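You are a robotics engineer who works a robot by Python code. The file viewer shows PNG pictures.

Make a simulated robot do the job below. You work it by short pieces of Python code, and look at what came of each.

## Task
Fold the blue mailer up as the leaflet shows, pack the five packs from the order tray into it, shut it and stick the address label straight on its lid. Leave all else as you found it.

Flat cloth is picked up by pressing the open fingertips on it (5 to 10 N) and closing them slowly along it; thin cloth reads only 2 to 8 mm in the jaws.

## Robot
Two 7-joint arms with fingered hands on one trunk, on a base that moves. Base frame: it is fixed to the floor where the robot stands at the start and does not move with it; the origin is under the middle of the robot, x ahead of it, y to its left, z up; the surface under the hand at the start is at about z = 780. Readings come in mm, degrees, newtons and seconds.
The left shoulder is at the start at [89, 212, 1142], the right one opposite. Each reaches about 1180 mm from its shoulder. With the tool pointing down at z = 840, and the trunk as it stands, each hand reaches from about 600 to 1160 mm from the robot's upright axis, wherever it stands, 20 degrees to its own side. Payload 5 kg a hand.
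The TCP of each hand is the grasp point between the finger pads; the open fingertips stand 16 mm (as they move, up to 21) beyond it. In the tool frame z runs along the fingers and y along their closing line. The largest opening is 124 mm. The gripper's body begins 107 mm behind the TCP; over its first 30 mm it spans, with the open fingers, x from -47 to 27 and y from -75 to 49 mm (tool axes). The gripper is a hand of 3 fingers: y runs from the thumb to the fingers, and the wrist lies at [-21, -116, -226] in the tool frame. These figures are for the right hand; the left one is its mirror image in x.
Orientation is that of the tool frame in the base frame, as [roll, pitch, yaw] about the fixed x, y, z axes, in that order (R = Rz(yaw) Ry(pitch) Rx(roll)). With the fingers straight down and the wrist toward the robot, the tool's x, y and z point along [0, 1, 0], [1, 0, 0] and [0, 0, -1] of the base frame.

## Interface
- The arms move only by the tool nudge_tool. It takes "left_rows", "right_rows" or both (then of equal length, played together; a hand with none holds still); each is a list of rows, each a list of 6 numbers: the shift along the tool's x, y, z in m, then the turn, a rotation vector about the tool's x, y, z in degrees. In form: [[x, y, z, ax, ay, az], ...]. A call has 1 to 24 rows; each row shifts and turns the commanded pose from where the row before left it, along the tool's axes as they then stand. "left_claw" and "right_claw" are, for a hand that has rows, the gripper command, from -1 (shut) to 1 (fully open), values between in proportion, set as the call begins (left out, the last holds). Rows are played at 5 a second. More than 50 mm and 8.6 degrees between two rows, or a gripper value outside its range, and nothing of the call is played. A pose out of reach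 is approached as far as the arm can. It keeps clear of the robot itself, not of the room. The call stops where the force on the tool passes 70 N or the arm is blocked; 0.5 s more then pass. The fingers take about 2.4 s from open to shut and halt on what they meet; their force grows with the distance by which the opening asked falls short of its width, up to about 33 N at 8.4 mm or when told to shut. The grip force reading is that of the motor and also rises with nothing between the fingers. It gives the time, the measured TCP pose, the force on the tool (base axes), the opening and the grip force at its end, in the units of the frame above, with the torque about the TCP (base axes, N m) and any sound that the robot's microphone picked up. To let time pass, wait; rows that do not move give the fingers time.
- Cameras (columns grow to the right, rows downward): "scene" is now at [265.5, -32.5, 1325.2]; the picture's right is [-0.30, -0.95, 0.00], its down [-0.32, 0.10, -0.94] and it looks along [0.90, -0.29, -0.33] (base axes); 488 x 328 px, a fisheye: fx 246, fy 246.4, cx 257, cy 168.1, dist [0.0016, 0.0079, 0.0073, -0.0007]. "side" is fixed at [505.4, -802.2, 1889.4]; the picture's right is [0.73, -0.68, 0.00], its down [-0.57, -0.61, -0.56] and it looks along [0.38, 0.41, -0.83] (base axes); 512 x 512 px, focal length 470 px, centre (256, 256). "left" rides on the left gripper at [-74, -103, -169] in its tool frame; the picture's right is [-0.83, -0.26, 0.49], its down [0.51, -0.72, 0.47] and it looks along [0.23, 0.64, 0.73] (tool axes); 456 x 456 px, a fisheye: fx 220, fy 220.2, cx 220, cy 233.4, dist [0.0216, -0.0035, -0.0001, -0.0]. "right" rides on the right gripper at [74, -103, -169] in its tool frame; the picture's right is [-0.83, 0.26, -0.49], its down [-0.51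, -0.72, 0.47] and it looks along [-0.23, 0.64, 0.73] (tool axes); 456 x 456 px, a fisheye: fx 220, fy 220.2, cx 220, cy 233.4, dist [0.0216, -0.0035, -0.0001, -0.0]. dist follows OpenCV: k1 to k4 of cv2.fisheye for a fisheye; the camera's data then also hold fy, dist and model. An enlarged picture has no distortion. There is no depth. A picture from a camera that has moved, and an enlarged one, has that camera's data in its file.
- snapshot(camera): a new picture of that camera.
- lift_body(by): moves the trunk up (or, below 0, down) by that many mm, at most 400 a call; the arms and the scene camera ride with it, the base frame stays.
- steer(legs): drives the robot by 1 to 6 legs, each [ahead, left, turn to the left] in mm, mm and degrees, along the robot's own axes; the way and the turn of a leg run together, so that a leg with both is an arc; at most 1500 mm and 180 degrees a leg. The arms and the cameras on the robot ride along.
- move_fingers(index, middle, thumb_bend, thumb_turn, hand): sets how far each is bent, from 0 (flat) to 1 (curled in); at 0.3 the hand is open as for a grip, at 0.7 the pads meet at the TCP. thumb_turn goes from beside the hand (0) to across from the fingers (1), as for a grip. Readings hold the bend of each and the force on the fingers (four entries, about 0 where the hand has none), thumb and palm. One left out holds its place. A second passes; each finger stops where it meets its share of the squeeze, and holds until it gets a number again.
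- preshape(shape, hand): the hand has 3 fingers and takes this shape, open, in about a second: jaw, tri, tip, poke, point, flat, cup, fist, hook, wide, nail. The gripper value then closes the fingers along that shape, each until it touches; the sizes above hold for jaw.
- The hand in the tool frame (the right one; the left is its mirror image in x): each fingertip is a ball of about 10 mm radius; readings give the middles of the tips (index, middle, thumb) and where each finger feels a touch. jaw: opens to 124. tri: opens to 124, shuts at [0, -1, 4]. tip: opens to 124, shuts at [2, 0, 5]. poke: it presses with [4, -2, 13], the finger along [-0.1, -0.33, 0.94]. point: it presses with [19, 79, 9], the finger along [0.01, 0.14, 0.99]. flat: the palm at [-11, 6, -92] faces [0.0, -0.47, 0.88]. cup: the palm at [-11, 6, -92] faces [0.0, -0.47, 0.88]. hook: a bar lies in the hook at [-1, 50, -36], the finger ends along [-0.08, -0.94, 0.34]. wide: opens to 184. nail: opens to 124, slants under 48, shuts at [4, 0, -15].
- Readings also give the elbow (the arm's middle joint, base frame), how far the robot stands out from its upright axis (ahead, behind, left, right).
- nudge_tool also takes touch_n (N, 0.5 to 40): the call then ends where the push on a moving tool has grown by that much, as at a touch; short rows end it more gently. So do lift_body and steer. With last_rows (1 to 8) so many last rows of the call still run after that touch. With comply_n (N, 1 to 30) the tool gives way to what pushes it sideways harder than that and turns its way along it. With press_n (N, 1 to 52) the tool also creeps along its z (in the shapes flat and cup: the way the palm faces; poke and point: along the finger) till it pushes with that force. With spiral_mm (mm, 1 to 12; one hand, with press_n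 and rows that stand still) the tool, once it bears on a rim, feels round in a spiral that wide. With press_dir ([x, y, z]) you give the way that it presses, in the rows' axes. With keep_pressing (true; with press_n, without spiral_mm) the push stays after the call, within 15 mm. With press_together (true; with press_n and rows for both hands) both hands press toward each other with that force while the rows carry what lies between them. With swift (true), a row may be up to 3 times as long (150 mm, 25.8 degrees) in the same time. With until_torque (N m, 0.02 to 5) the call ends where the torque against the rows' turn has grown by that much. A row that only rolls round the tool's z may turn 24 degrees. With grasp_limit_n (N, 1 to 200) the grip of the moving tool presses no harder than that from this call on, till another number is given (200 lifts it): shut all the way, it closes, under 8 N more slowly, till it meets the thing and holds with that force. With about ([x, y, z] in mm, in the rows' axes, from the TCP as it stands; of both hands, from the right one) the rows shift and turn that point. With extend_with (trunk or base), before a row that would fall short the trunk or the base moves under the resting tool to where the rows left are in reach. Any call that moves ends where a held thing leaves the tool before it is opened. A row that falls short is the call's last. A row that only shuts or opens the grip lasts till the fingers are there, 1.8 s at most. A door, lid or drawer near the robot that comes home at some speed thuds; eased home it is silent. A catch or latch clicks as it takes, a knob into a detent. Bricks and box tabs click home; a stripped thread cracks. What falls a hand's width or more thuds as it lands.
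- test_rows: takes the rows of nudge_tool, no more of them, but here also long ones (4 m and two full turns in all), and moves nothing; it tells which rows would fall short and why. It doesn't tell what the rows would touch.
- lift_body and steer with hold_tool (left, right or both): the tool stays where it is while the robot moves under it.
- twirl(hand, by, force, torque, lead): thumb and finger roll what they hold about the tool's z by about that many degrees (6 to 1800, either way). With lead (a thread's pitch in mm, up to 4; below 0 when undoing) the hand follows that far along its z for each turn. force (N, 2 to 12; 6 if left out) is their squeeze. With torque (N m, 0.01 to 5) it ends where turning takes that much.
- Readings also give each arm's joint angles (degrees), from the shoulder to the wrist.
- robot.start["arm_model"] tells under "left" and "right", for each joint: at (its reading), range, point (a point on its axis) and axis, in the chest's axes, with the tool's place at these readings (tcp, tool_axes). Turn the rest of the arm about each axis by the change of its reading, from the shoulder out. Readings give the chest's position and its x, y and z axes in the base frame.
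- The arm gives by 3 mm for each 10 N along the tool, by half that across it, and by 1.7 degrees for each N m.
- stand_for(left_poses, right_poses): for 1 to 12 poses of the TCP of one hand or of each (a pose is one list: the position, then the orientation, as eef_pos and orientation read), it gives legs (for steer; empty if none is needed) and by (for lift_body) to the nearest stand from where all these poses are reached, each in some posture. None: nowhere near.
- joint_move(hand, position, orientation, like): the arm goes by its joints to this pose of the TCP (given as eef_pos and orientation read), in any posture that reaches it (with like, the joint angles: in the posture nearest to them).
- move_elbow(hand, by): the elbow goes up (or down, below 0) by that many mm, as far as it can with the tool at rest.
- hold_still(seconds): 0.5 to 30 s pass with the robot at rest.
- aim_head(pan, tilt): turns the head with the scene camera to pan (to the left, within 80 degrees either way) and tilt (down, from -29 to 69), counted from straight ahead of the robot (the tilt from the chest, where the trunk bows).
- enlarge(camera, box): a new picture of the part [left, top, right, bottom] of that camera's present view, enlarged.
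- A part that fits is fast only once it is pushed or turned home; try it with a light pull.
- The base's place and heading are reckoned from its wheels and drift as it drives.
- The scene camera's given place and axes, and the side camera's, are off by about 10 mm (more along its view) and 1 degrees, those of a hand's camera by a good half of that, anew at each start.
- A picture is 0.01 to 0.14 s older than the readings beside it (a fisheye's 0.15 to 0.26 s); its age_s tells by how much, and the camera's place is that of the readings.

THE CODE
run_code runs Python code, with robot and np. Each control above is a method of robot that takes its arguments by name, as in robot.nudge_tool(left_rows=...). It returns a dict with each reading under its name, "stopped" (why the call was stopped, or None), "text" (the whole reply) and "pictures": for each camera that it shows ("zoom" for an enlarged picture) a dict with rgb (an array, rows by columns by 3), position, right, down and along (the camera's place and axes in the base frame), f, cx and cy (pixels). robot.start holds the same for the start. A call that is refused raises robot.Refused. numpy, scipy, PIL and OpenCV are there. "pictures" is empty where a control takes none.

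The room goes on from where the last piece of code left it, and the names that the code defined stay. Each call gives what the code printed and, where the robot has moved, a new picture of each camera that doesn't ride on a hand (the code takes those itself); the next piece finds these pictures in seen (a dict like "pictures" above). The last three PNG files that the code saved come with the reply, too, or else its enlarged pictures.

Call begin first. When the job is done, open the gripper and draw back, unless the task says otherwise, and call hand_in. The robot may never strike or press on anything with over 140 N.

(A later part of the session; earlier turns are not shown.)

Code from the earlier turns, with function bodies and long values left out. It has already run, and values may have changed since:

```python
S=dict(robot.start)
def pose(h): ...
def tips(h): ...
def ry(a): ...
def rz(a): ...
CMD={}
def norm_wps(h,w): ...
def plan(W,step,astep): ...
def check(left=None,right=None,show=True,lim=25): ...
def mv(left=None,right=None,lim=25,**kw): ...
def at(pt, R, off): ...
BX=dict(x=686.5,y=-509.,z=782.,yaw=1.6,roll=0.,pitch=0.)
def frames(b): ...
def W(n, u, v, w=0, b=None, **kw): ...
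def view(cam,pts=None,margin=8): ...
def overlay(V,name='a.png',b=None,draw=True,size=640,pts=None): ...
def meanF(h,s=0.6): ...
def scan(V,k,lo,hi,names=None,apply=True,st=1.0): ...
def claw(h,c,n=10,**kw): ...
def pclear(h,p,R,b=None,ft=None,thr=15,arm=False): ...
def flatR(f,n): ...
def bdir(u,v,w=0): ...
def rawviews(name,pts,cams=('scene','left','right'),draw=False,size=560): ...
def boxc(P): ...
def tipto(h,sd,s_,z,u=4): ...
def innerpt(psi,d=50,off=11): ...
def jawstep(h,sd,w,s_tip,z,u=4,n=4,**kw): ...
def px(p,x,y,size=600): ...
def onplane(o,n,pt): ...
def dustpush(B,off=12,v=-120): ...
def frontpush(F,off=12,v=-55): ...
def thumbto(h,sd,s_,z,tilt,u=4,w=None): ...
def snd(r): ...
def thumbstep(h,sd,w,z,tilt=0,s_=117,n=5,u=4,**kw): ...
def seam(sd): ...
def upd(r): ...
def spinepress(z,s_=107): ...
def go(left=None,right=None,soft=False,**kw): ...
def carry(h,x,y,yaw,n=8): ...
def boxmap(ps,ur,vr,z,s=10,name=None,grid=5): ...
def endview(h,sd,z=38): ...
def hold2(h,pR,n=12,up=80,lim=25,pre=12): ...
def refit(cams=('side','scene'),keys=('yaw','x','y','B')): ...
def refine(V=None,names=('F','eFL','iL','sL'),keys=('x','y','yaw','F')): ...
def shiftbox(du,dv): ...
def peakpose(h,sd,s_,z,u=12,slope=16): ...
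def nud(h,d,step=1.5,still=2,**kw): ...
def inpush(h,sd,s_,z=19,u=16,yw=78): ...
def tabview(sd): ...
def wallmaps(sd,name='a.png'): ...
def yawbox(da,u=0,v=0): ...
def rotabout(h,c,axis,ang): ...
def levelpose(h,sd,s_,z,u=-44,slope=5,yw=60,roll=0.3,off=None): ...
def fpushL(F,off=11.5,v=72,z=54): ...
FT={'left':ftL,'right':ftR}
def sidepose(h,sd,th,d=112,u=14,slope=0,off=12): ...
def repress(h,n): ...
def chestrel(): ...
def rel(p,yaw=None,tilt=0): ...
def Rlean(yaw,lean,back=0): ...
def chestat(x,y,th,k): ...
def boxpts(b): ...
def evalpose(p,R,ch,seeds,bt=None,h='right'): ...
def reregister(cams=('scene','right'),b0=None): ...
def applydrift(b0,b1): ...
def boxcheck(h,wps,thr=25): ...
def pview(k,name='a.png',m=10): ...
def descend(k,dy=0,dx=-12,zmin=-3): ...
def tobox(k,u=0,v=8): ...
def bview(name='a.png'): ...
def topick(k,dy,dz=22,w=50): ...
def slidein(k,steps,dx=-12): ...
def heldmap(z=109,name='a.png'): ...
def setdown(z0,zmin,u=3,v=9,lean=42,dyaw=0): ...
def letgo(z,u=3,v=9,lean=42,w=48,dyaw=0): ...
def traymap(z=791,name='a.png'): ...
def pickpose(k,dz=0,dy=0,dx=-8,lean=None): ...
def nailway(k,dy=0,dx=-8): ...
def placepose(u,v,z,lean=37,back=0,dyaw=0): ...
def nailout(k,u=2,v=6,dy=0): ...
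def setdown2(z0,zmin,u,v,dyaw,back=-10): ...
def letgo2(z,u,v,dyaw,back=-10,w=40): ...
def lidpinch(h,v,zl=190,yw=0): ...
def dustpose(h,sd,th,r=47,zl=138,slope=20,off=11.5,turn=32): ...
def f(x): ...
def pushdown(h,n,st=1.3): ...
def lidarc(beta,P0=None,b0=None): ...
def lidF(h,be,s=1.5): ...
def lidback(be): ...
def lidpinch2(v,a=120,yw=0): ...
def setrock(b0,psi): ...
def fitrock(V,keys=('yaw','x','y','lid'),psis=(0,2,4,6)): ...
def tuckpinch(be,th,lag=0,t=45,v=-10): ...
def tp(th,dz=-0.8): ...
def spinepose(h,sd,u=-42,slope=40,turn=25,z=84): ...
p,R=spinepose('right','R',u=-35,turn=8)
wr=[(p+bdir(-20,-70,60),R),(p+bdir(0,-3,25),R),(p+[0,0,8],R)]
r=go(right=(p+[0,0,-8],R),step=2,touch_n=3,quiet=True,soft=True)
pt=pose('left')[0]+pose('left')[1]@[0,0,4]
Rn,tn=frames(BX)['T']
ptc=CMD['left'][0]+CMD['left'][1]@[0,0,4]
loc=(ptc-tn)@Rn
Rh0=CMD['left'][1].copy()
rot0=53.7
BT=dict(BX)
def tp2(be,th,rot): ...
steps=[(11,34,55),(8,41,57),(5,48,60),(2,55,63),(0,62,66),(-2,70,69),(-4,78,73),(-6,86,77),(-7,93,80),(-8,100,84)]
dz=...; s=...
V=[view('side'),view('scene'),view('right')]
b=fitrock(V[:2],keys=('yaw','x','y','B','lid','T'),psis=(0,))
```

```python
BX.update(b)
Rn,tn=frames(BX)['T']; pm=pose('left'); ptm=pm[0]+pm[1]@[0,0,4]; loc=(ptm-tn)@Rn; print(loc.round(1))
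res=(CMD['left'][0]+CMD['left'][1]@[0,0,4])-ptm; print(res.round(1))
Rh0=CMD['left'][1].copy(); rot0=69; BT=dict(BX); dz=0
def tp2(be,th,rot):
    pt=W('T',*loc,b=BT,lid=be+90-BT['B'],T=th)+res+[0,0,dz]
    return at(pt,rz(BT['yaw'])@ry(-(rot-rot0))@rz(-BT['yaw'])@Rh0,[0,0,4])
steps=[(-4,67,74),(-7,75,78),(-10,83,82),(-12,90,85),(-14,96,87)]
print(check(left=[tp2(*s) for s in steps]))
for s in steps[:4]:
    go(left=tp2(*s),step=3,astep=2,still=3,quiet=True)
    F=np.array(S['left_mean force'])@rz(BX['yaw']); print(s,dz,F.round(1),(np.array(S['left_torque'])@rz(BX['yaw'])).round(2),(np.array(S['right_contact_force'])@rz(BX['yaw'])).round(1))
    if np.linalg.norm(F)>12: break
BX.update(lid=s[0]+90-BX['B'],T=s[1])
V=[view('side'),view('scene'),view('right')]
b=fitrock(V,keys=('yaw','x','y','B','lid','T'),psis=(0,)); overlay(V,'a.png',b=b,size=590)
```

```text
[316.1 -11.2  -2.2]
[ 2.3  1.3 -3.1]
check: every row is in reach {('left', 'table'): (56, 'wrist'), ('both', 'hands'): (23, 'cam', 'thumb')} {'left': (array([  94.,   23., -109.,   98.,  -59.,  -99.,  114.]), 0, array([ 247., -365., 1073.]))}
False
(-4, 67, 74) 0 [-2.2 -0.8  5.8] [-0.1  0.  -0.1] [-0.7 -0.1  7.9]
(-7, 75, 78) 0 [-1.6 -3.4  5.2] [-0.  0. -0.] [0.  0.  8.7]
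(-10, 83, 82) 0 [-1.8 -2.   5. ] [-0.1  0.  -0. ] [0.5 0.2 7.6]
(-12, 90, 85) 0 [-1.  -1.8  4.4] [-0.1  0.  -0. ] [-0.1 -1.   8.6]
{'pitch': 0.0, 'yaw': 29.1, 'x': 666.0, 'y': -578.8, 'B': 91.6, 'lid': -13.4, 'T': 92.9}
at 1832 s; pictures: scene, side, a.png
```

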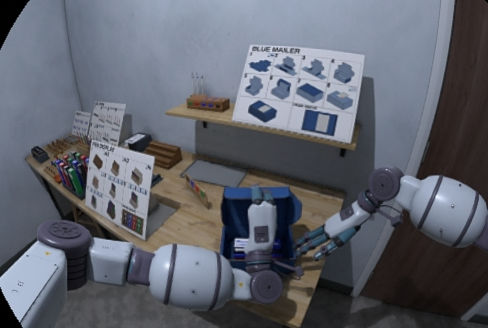

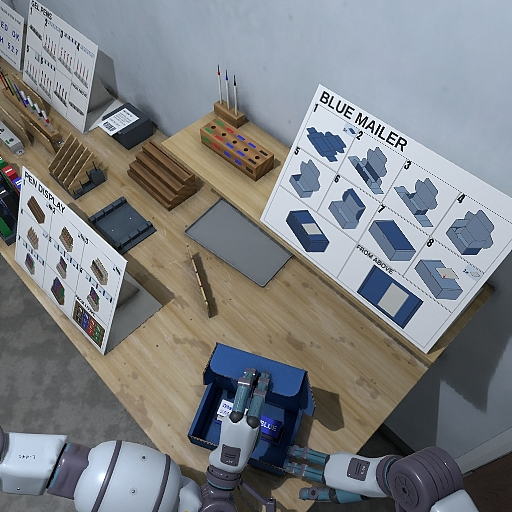

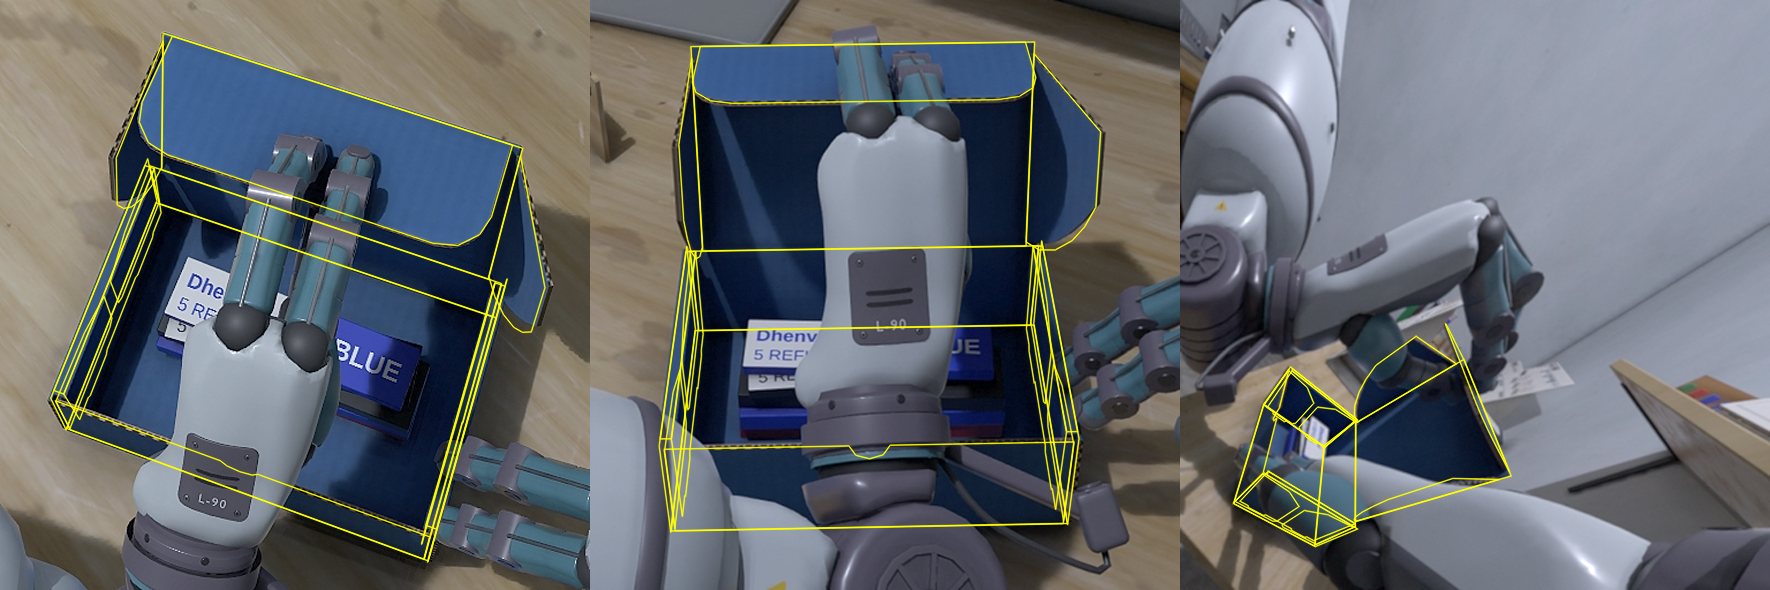

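```python
s=steps[4]
go(left=tp2(*s),step=3,astep=2,still=4,quiet=True)
print((np.array(S['left_mean force'])@rz(BX['yaw'])).round(1))
BX.update(b); BX.update(lid=s[0]+90-BX['B'],T=99)
V=[view('side'),view('scene'),view('right')]
b=fitrock(V,keys=('lid','T'),psis=(0,))
res=res*0.3
for s in [(-9,90,85),(-4,82,83),(1,74,81),(4,68,79)]:
    go(left=tp2(*s),step=4,astep=2,still=3,quiet=True)
    F=np.array(S['left_mean force'])@rz(BX['yaw']); print(s,F.round(1),(np.array(S['right_contact_force'])@rz(BX['yaw'])).round(1))
claw('left',-1+2*36/124,n=8)
BX.update(lid=4,T=66)
V=[view('side'),view('scene'),view('right')]
b=fitrock(V,keys=('yaw','x','y','B','lid','T'),psis=(0,)); overlay(V,'a.png',b=b,size=590)
```

```text
[-1.  -0.9  4.3]
{'pitch': 0.0, 'lid': -15.5, 'T': 100.6}
(-9, 90, 85) [-0.7 -0.2  2.6] [-0.4 -0.7  8.4]
(-4, 82, 83) [-0.6 -0.9  1.4] [-0.6  0.3  8.6]
(1, 74, 81) [0.1 0.8 0.2] [-0.7 -0.6  8.2]
(4, 68, 79) [ 0.9 -0.2 -0.1] [-0.4  0.2  8.8]
left claw -0.4193548387096774 w 35.0 grip 0.1 [[-8.0, 27.8, 5.5], [15.9, 27.6, 5.3], [0.0, -29.0, 4.0]] [0.0, 0.0, 0.1, 0.1, 0.0, 0.0] None
{'pitch': 0.5, 'yaw': 29.1, 'x': 666.2, 'y': -578.2, 'B': 89.3, 'lid': 2.1, 'T': 70.9}
at 1843 s; pictures: scene, side, a.png
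```

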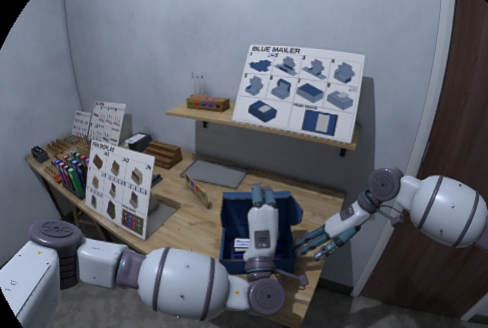

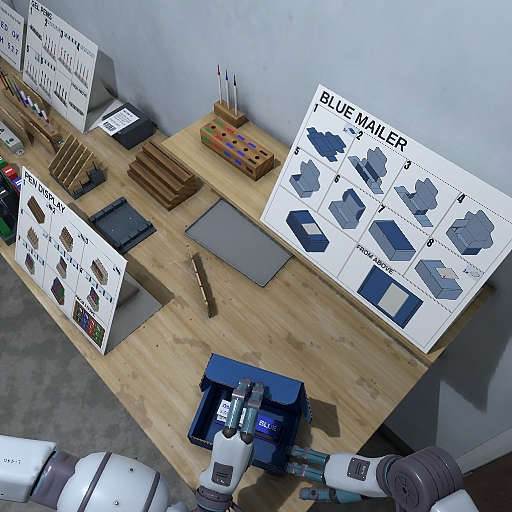

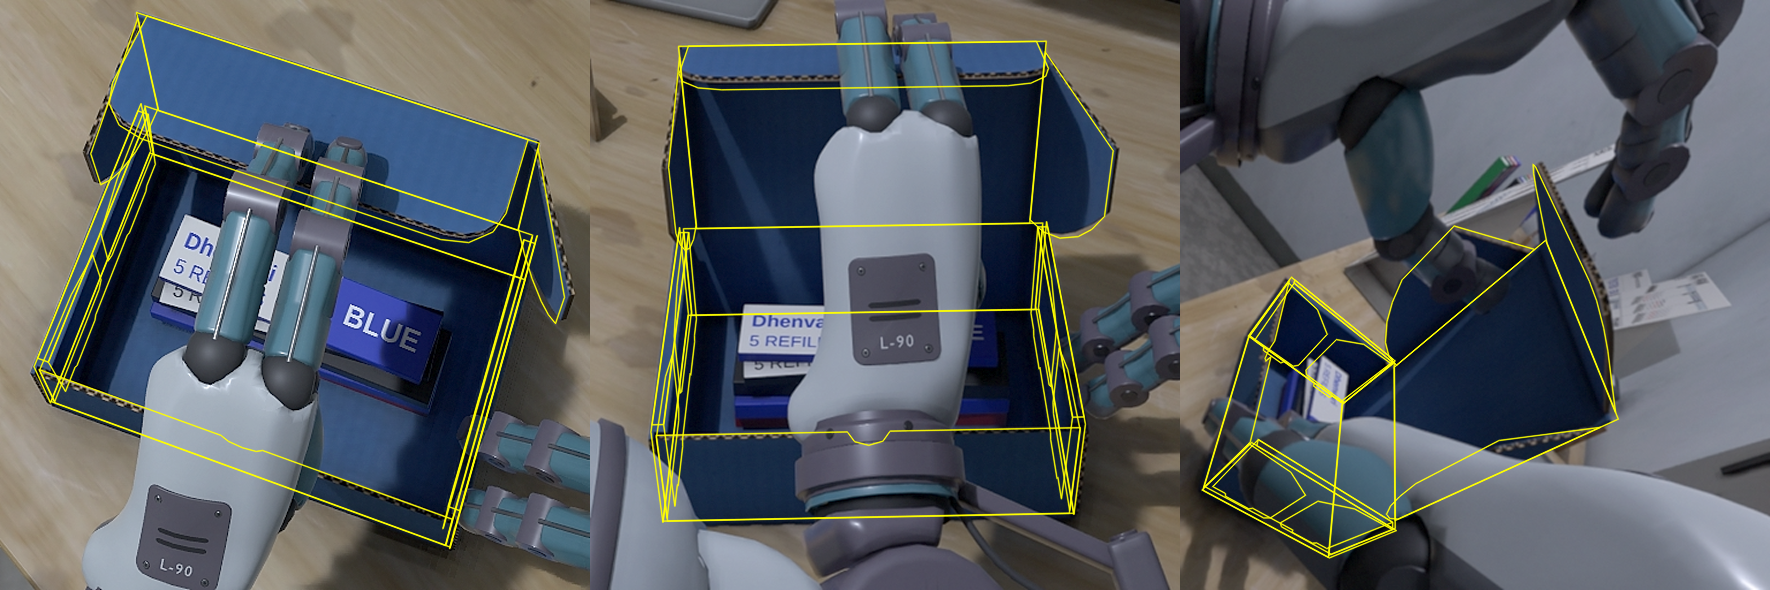

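```python
BX.update(b); BX.update(pitch=0,z=782.,B=90.5,lid=1.0,T=68)
Z=[view('side'),view('scene')]; scan(Z,'T',55,80); scan(Z,'lid',-5,8,names=['lid'])
res=np.zeros(3); be=BX['B']+BX['lid']-90
go(left=tp2(be,BX['T'],77),step=4,quiet=True)
claw('left',-1,n=9); print(meanF('left')@rz(BX['yaw']))
p,R=CMD['right']
go(right=[(p+[0,0,8],R),(p+bdir(0,-40,40),R)],step=6,quiet=True)
pp,RR=dustpose('right','R',45)
wr=[(p+bdir(0,-90,70),R),(pp+bdir(-10,-50,10),RR),(pp,RR)]
print(check(right=wr+[dustpose('right','R',th) for th in (60,75,93)]))
for a,b_ in plan({'right':norm_wps('right',wr)},15,5)['right']:
    c=pclear('right',a,b_,ft=FT['right'],thr=18)
    if c: print(boxc(a+b_@FT['right'][1]).round(0),c)
V=refit(keys=('yaw','x','y','lid','T','dR')); overlay(V,'a.png',size=700)
```

```text
T 62.0 per view [62. 63.] [1.5 1.8]
lid -1.0 per view [-1. -1.] [2.2 1.4]
left claw -1 w 0.1 grip 33.3 [[-9.7, 5.8, 4.0], [14.5, 7.4, 4.8], [-0.6, -10.5, 3.1]] [18.7, 11.3, 0.0, 0.0, 31.0, 0.0] None
[0.5 0.9 0.5]
check: every row is in reach {('both', 'hands'): (79, 'thumb', 'index')} {'right': (array([ 66.,  60., -52.,  99., 137., -53.,  18.]), 0, array([  544., -1330.,  1068.]))}
True
[  43. -138.  138.] {'dR:index': 15, 'dR:middle': 14}
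{'yaw': 29.0, 'x': 666.5, 'y': -578.6, 'lid': -1.4, 'T': 69.3, 'dR': 60.4}
at 1851 s; pictures: scene, side, a.png
```

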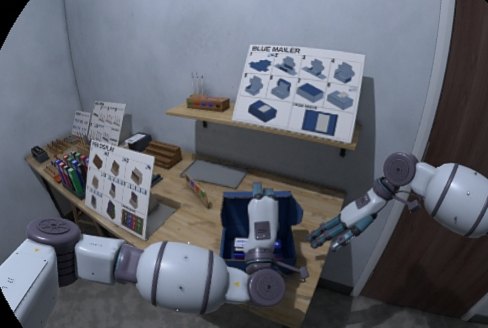

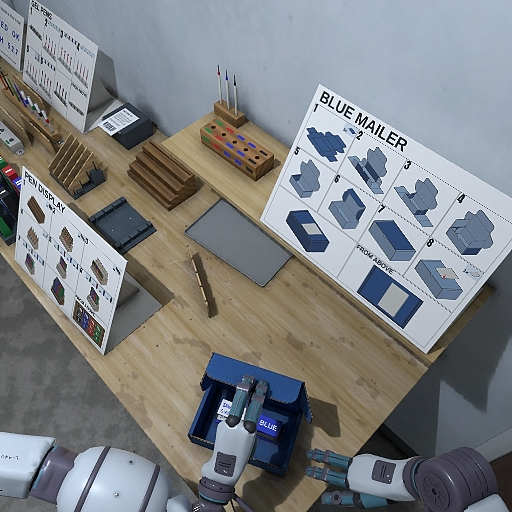

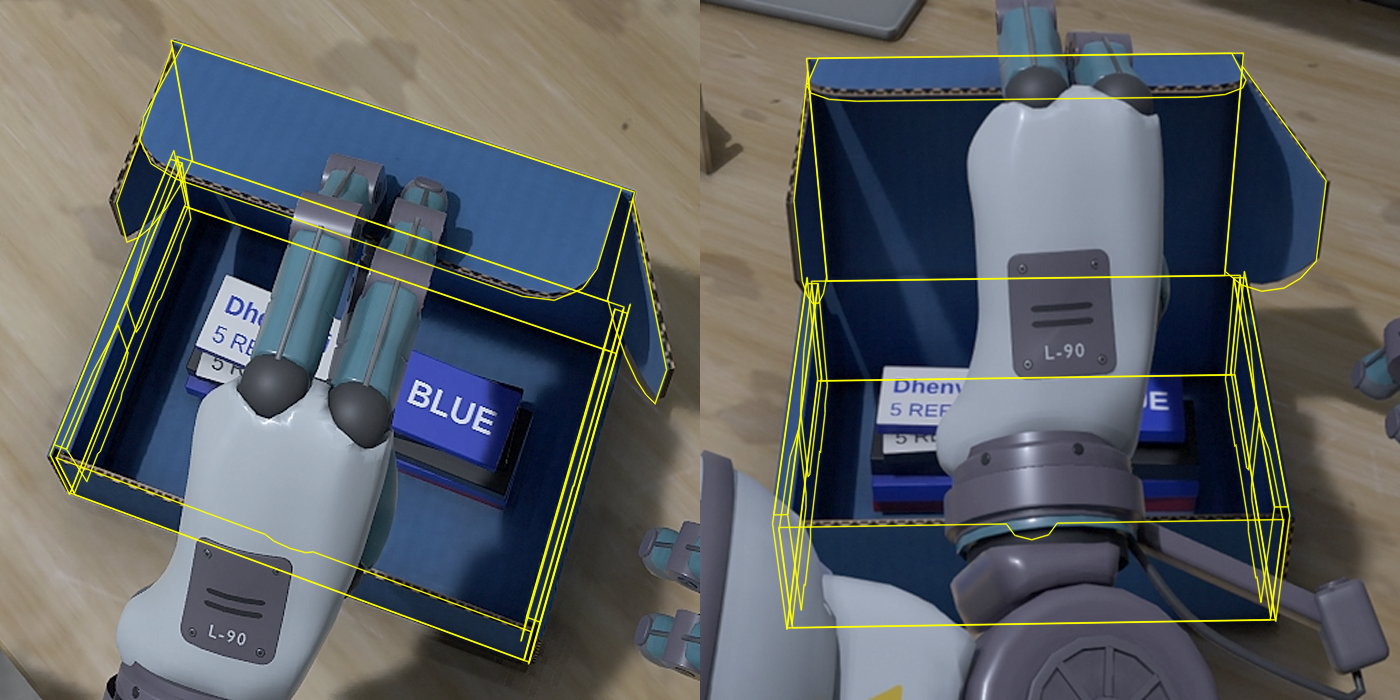

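```python
BX['T']=65; BX['dL']=87
Rn,tn=frames(BX)['T']; loc=(CMD['left'][0]+CMD['left'][1]@[0,0,4]-tn)@Rn; print(loc.round(1))
Rh0=CMD['left'][1].copy(); rot0=77; BT=dict(BX); dz=-2.5; res=np.zeros(3)
RRd=dustpose('right','R',93)[1]
def rf(be,th=93):
    return at(W('dR',139+70,-(96.7+45),-11.5,b=BT,lid=be+90-BT['B'],dR=th),RRd,FT['right'][1])
steps=[(3,65,78),(10,62,81),(17,58,84),(24,54,86),(31,50,88),(38,45,90),(45,40,91)]
mv(right=wr,step=15,quiet=True)
go(left=tp2(0,65,77),step=2,still=2,quiet=True); print((np.array(S['left_mean force'])@rz(BX['yaw'])).round(1))
go(right=[dustpose('right','R',th) for th in (55,65,75,85)]+[rf(0)],step=4,still=3,quiet=True)
print((np.array(S['left_contact_force'])@rz(BX['yaw'])).round(1),(np.array(S['right_mean force'])@rz(BX['yaw'])).round(1))
print(check(left=[tp2(*s) for s in steps],right=[rf(s[0]) for s in steps]))
p,R=tp2(*steps[-1]); print(pclear('left',p,R,b=dict(BX,lid=45,T=40),thr=30))
BX['dR']=93
V=refit(keys=('yaw','x','y','lid')); overlay(V,'a.png',size=760)
```

```text
[319.2 -11.5  -2.6]
[-0.2 -0.3  0.3]
[-0.1  1.1  0.4] [ 0.1 -1.3 -0.4]
check: every row is in reach {('left', 'table'): (43, 'cam'), ('both', 'hands'): (79, 'thumb', 'index')} {'left': (array([  81.,   26., -107.,  107.,  -77., -105.,  105.]), 0, array([ 189., -373.,  992.])), 'right': (array([ 67.,  64., -62., 101., 144., -47.,   8.]), 0, array([  538., -1349.,  1083.]))}
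True
{'T:index': -3, 'T:thumb': -3, 'T:middle': -2}
{'yaw': 29.5, 'x': 668.1, 'y': -578.8, 'lid': -0.1}
at 1863 s; pictures: scene, side, a.png
```

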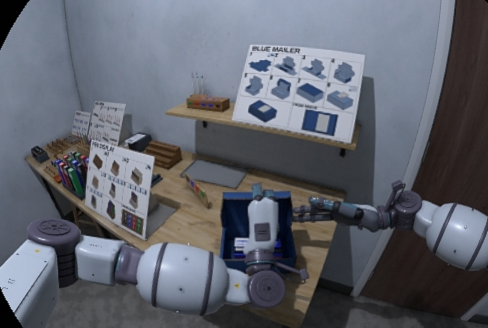

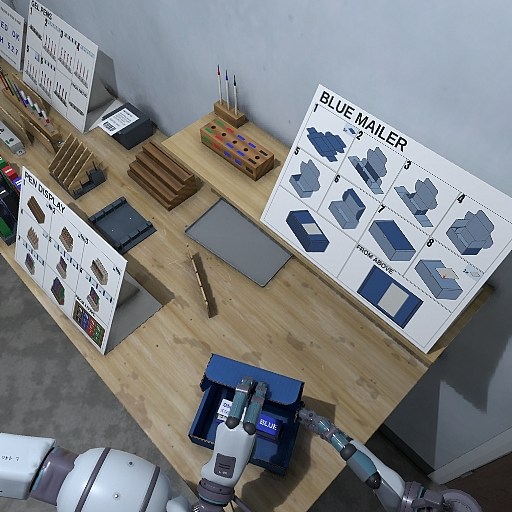

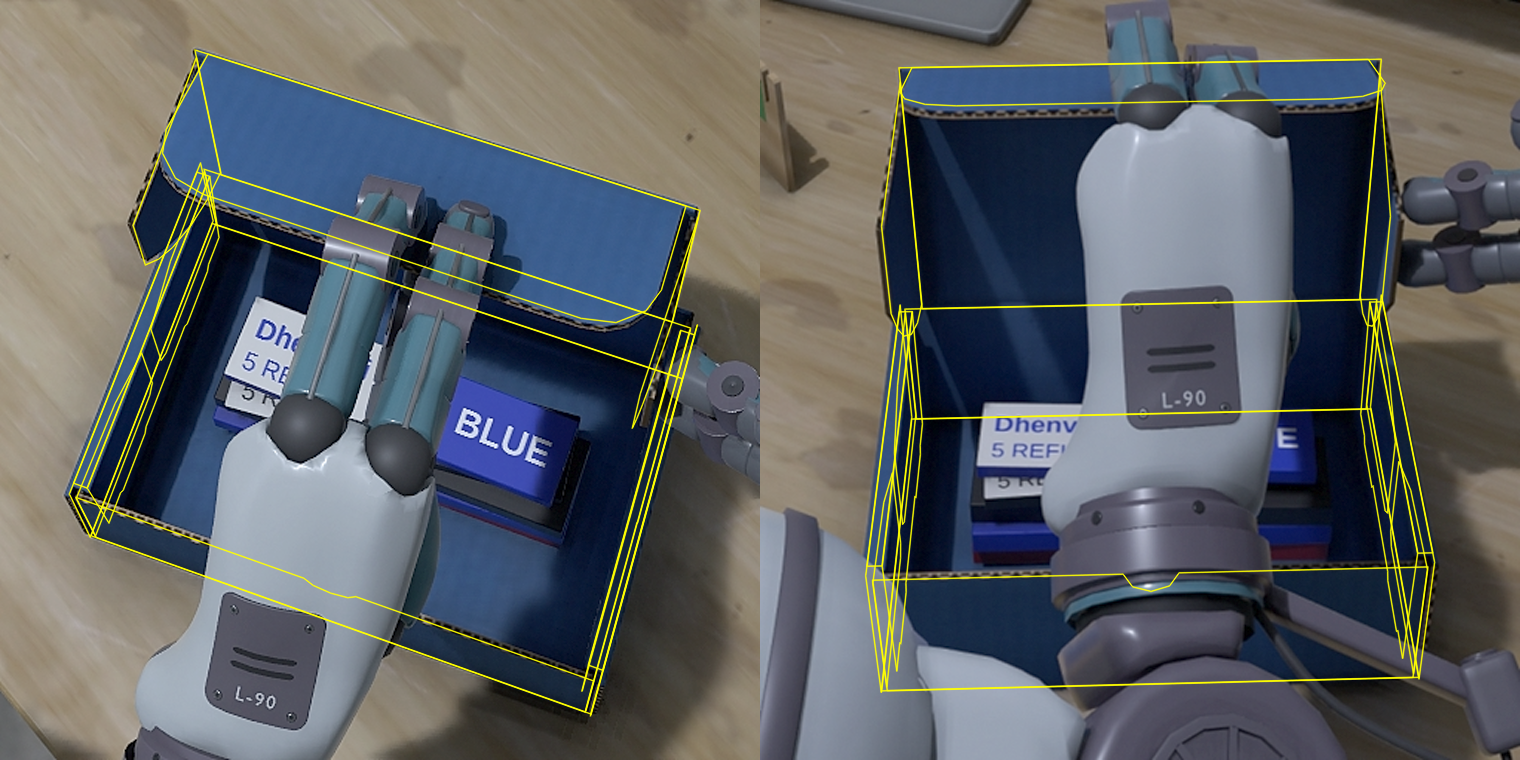

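```python
BT.update(x=BX['x'],y=BX['y'],yaw=BX['yaw']) if False else None
dz=-6
go(left=tp2(0,65,77),right=rf(0,99),step=2,still=3,quiet=True)
print((np.array(S['left_mean force'])@rz(BX['yaw'])).round(1),(np.array(S['right_mean force'])@rz(BX['yaw'])).round(1))
for s in steps[:4]:
    go(left=tp2(*s),right=rf(s[0],99),step=3,astep=2,still=3,quiet=True)
    F=np.array(S['left_mean force'])@rz(BX['yaw']); print(s,F.round(1),(np.array(S['right_mean force'])@rz(BX['yaw'])).round(1))
    if np.linalg.norm(F)>9: break
BX.update(lid=s[0]-2,T=s[1]+5,dR=95)
V=refit(keys=('yaw','x','y','lid','T')); overlay(V,'a.png',size=760); overlay(V,'b.png',size=760,draw=False)
```

```text
[-0.2  0.7  2.2] [-0.3 -1.1  0.1]
(3, 65, 78) [0.5 0.9 2. ] [-0.1 -1.1 -0.4]
(10, 62, 81) [-0.2 -0.2  1.3] [-0.1 -0.7  0.5]
(17, 58, 84) [-0.1  0.3  2. ] [ 0.3 -0.4  0. ]
(24, 54, 86) [ 0.5 -0.   2.2] [ 0.  -1.  -0.1]
{'yaw': 30.8, 'x': 664.2, 'y': -578.9, 'lid': 21.5, 'T': 63.0}
at 1873 s; pictures: scene, side, a.png, b.png
```

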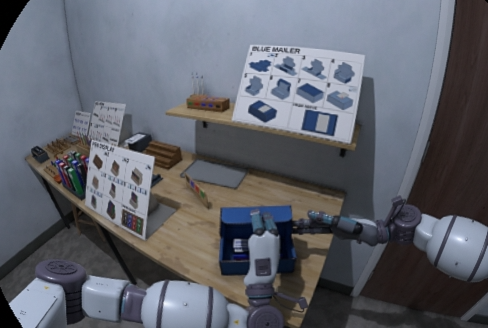

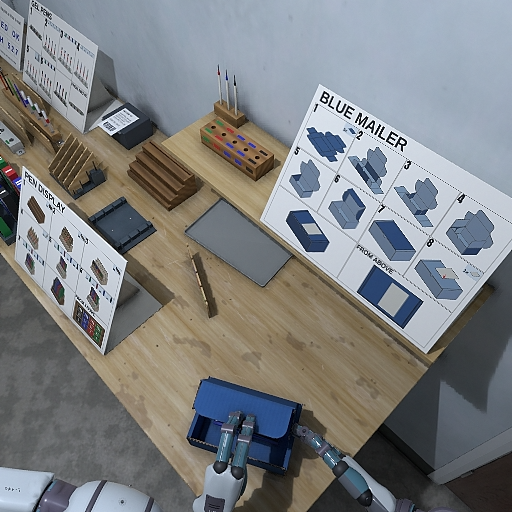

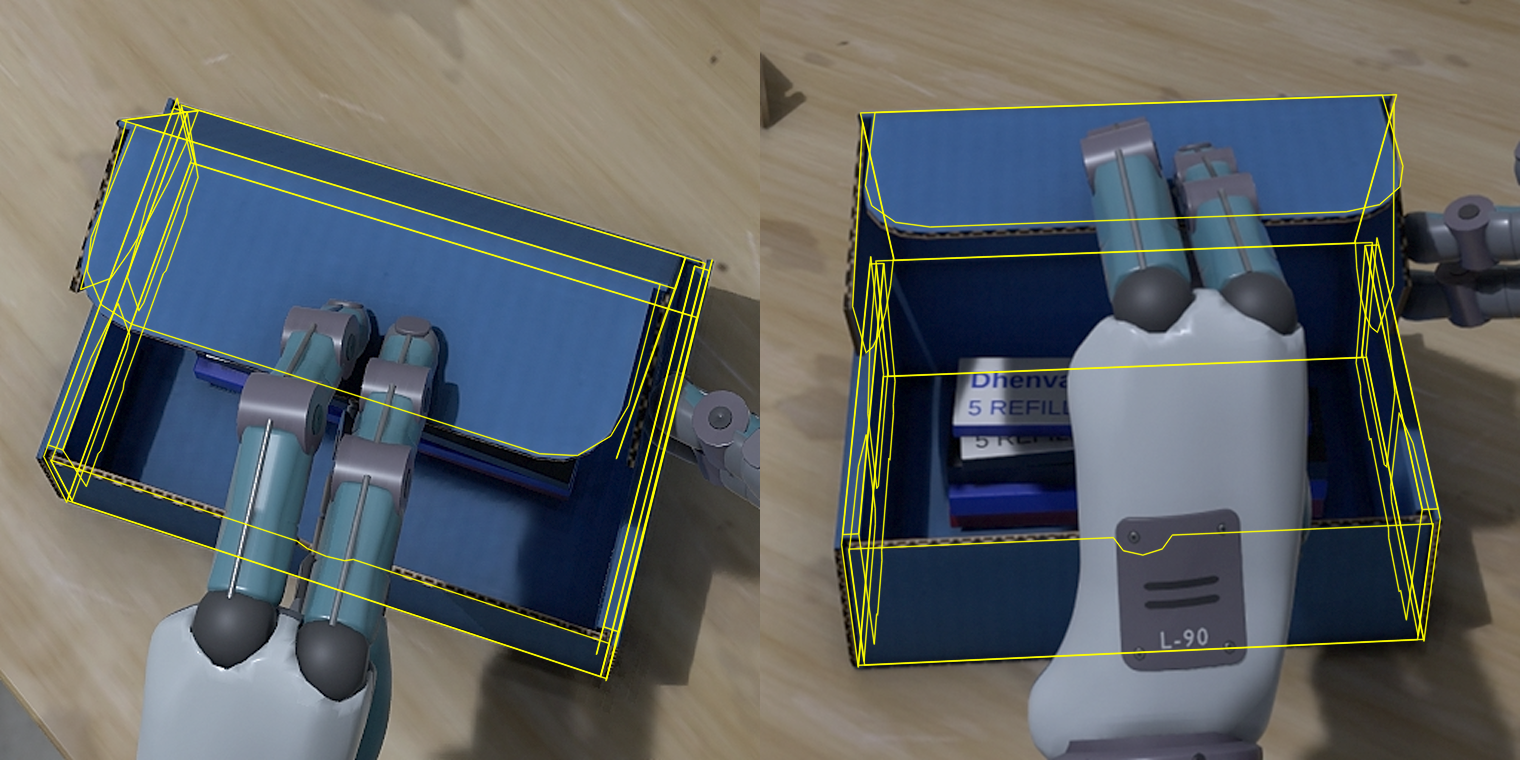

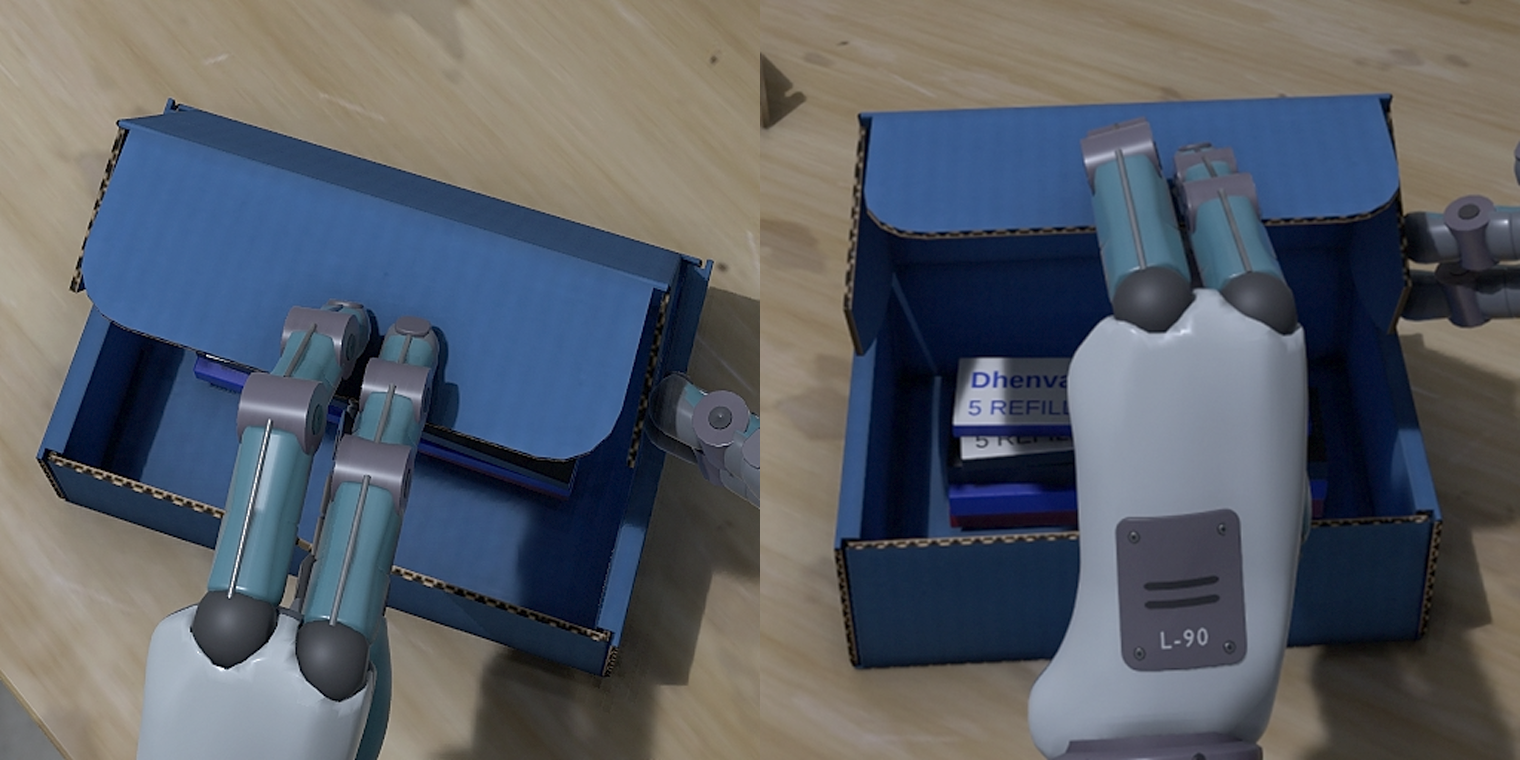

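```python
for s in steps[4:]:
    go(left=tp2(*s),right=rf(s[0]-2,101) if s[0]<40 else rf(36,101),step=3,astep=2,still=3,quiet=True)
    F=np.array(S['left_mean force'])@rz(BX['yaw']); print(s,F.round(1),(np.array(S['right_mean force'])@rz(BX['yaw'])).round(1))
    if np.linalg.norm(F)>9: break
BX.update(lid=s[0]-4,T=s[1]+12,dR=91)
V=refit(keys=('yaw','x','y','lid','T')); overlay(V,'a.png',size=760); overlay(V,'b.png',size=760,draw=False)
```

```text
(31, 50, 88) [-0.1 -0.1  2.3] [ 0.5 -1.1 -0.4]
(38, 45, 90) [0.2 0.4 2.5] [ 0.5 -0.9  0.3]
(45, 40, 91) [-0.2 -0.6  3. ] [ 0.1 -0.9 -0. ]
{'yaw': 31.5, 'x': 660.3, 'y': -578.3, 'lid': 40.8, 'T': 52.0}
at 1880 s; pictures: scene, side, a.png, b.png
```

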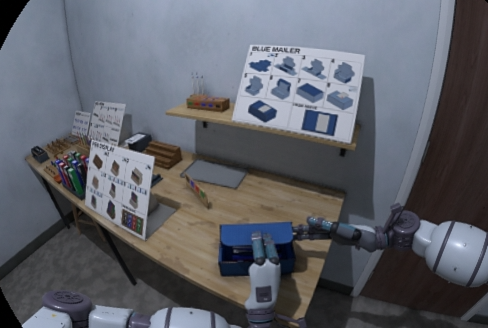

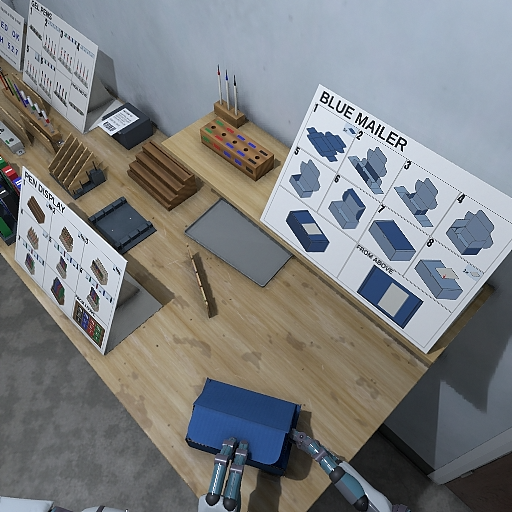

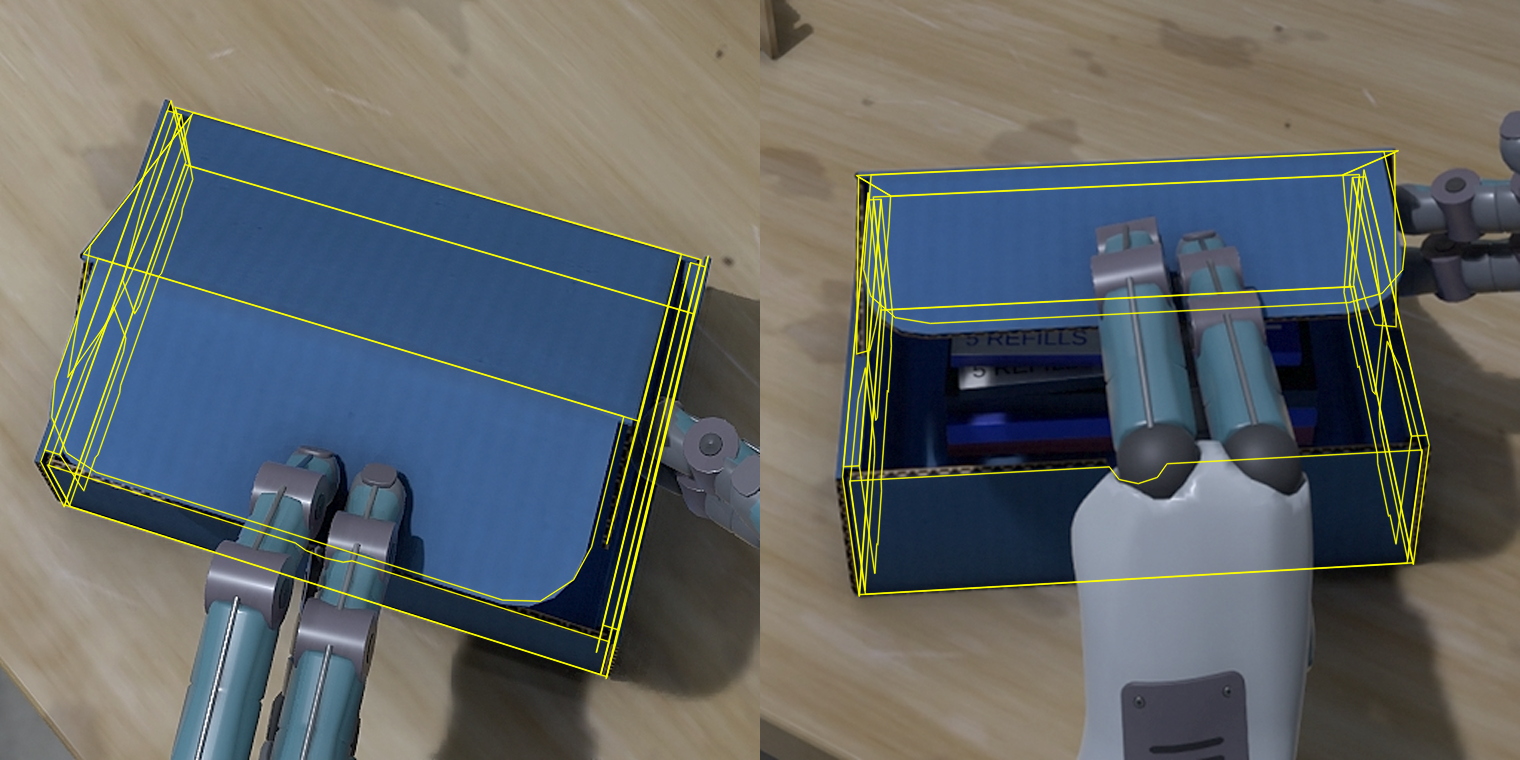

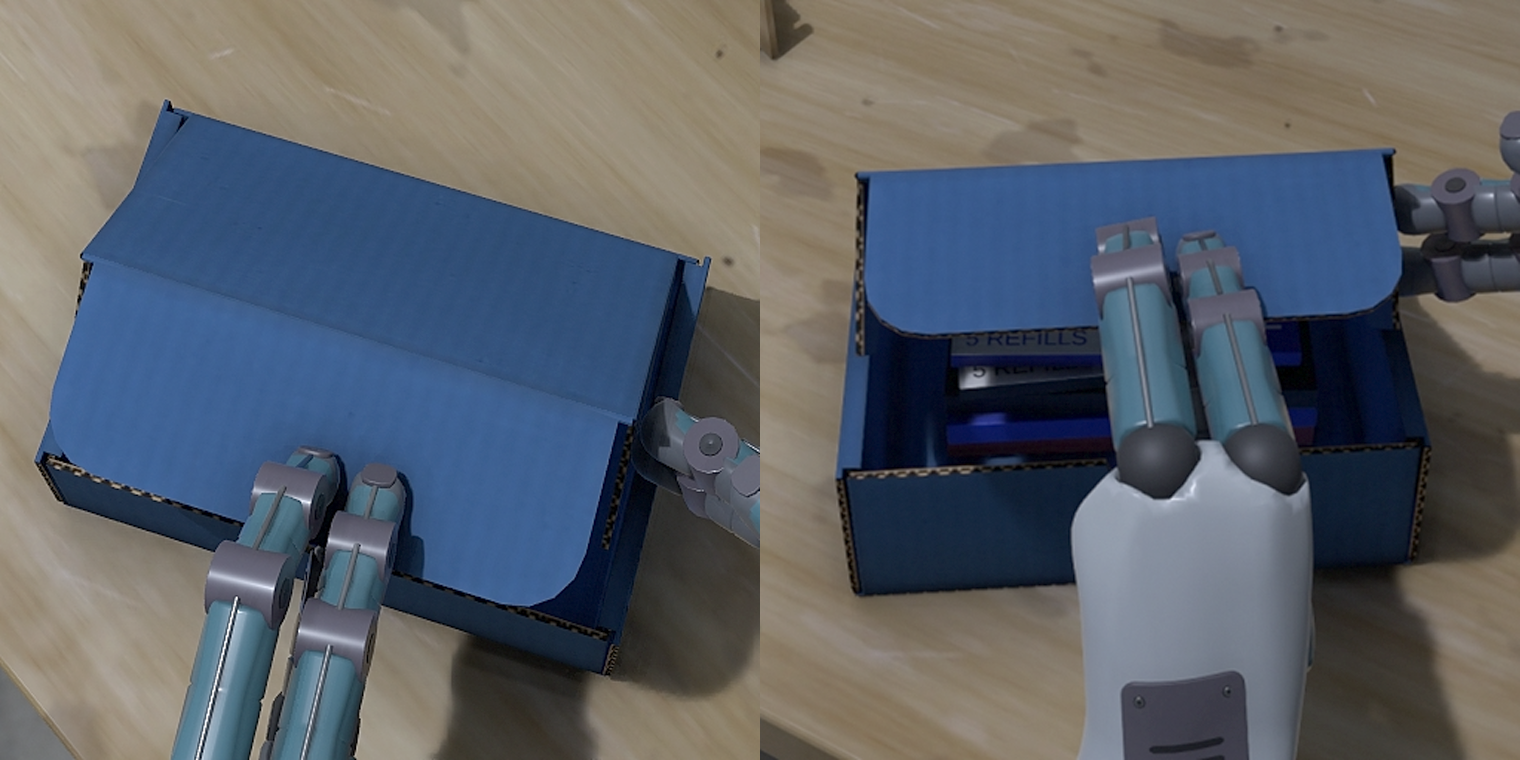

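```python
p,R=CMD['right']
go(right=(p+bdir(0,-30,8),R),step=4,still=2,quiet=True); print(np.array(S['left_contact_force'])@rz(BX['yaw']))
BX['dR']=89
def lidtouch(be,a,v=-72,turn=15,slope=25,gap=0):
    f=bdir(0,1,0)*np.cos(np.radians(slope))+np.array([0,0,-1])*np.sin(np.radians(slope))
    return at(W('lid',139+a,v,-12.7-gap,lid=be+90-BX['B']),rz(-turn)@flatR(f,bdir(-1,0,0)),FT['right'][1])
be=BX['B']+BX['lid']-90
pA=lidtouch(be,112,gap=25,v=-140); pB=lidtouch(be,112,gap=20); pC=lidtouch(be,112,gap=1); pD=lidtouch(56,100)
wr=[pA,pB,pC]
print(check(right=wr+[pD]))
for a,b_ in plan({'right':norm_wps('right',wr)},12,5)['right']:
    c=pclear('right',a,b_,ft=FT['right'],thr=12)
    if c: print(boxc(a+b_@FT['right'][1]).round(0),c)
print(pclear('right',*pD,b=dict(BX,lid=55.5,T=65),ft=FT['right'],thr=15),boxc(pD[0]+pD[1]@FT['right'][1]).round(0))
Z=rawviews('a.png',[W('base',u,v,z) for u in(-20,70) for v in(-115,-80) for z in(55,130)],cams=('scene','side','left'),size=590)
```

```text
[-0.4 -0.8  2.9]
check: every row is in reach {('right', 'shelf'): (80, 'wrist'), ('both', 'hands'): (58, 'index', 'index')} {'right': (array([ 85.,  56., -71.,  89., 142., -70.,  11.]), 0, array([  597., -1271.,  1112.]))}
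True
[  4. -72. 164.] {'lid:middle': 3, 'dR:middle': 8}
{'lid:middle': 2, 'dR:middle': 9} [ -8. -72. 137.]
at 1882 s; pictures: scene, side, a.png
```

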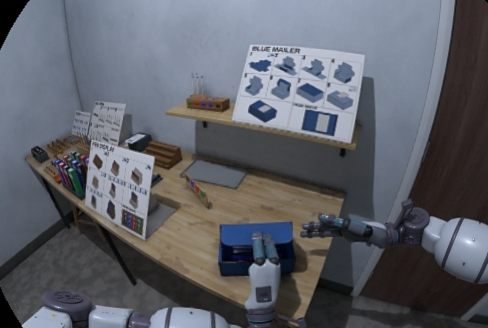

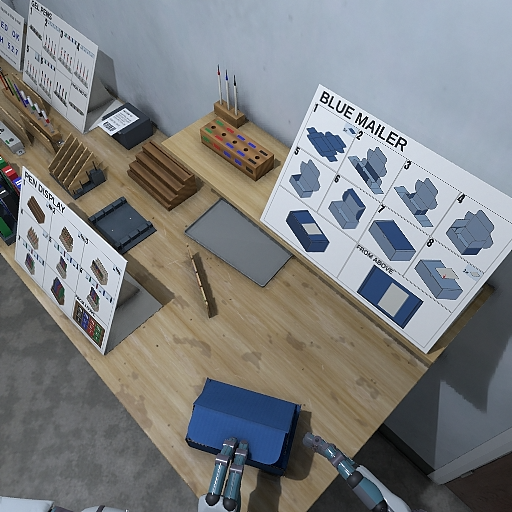

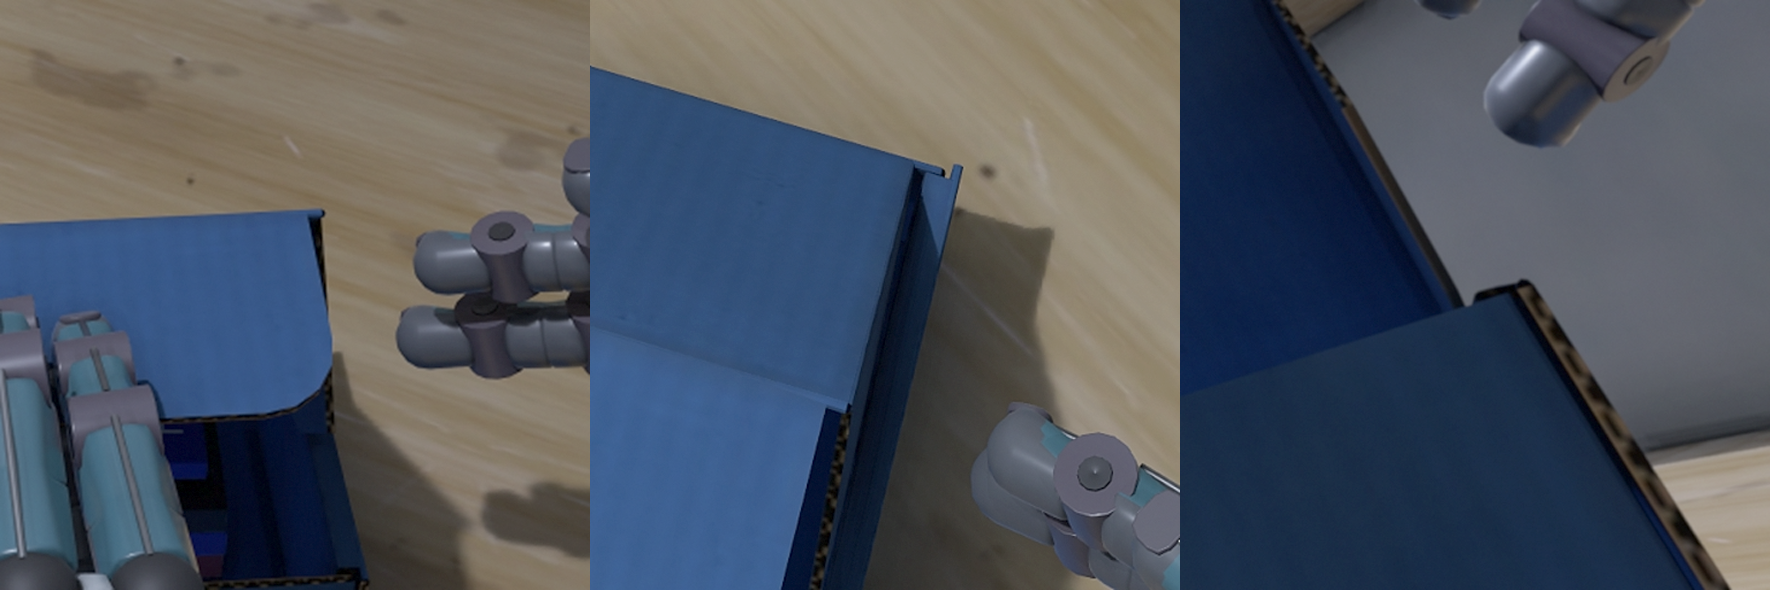

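```python
mv(right=wr[:2],step=12,quiet=True); go(right=pC,step=4,still=2,quiet=True)
print(np.array(S['right_mean force'])@rz(BX['yaw']))
claw('left',-1+2*50/124,n=8)
p,R=CMD['left']
wl=[(p+bdir(-50,0,-2),R),(p+bdir(-85,30,50),R)]
mv(left=wl,step=10,quiet=True,lim=15)
print(meanF('right')@rz(BX['yaw']))
BX['T']=65
V=refit(keys=('yaw','x','y','lid','T')); overlay(V,'a.png',size=700)
```

```text
[-0.1 -0.3 -0.2]
left claw -0.19354838709677424 w 47.5 grip 0.0 [[-8.6, 35.7, 4.8], [16.1, 33.4, 3.8], [0.1, -35.6, 4.2]] [0.2, 0.0, 0.0, 0.0, 0.1, 0.1] None
[-0.3 -0.1  0.4]
{'yaw': 29.8, 'x': 657.1, 'y': -580.0, 'lid': 34.3, 'T': 54.9}
at 1895 s; pictures: scene, side, a.png
```

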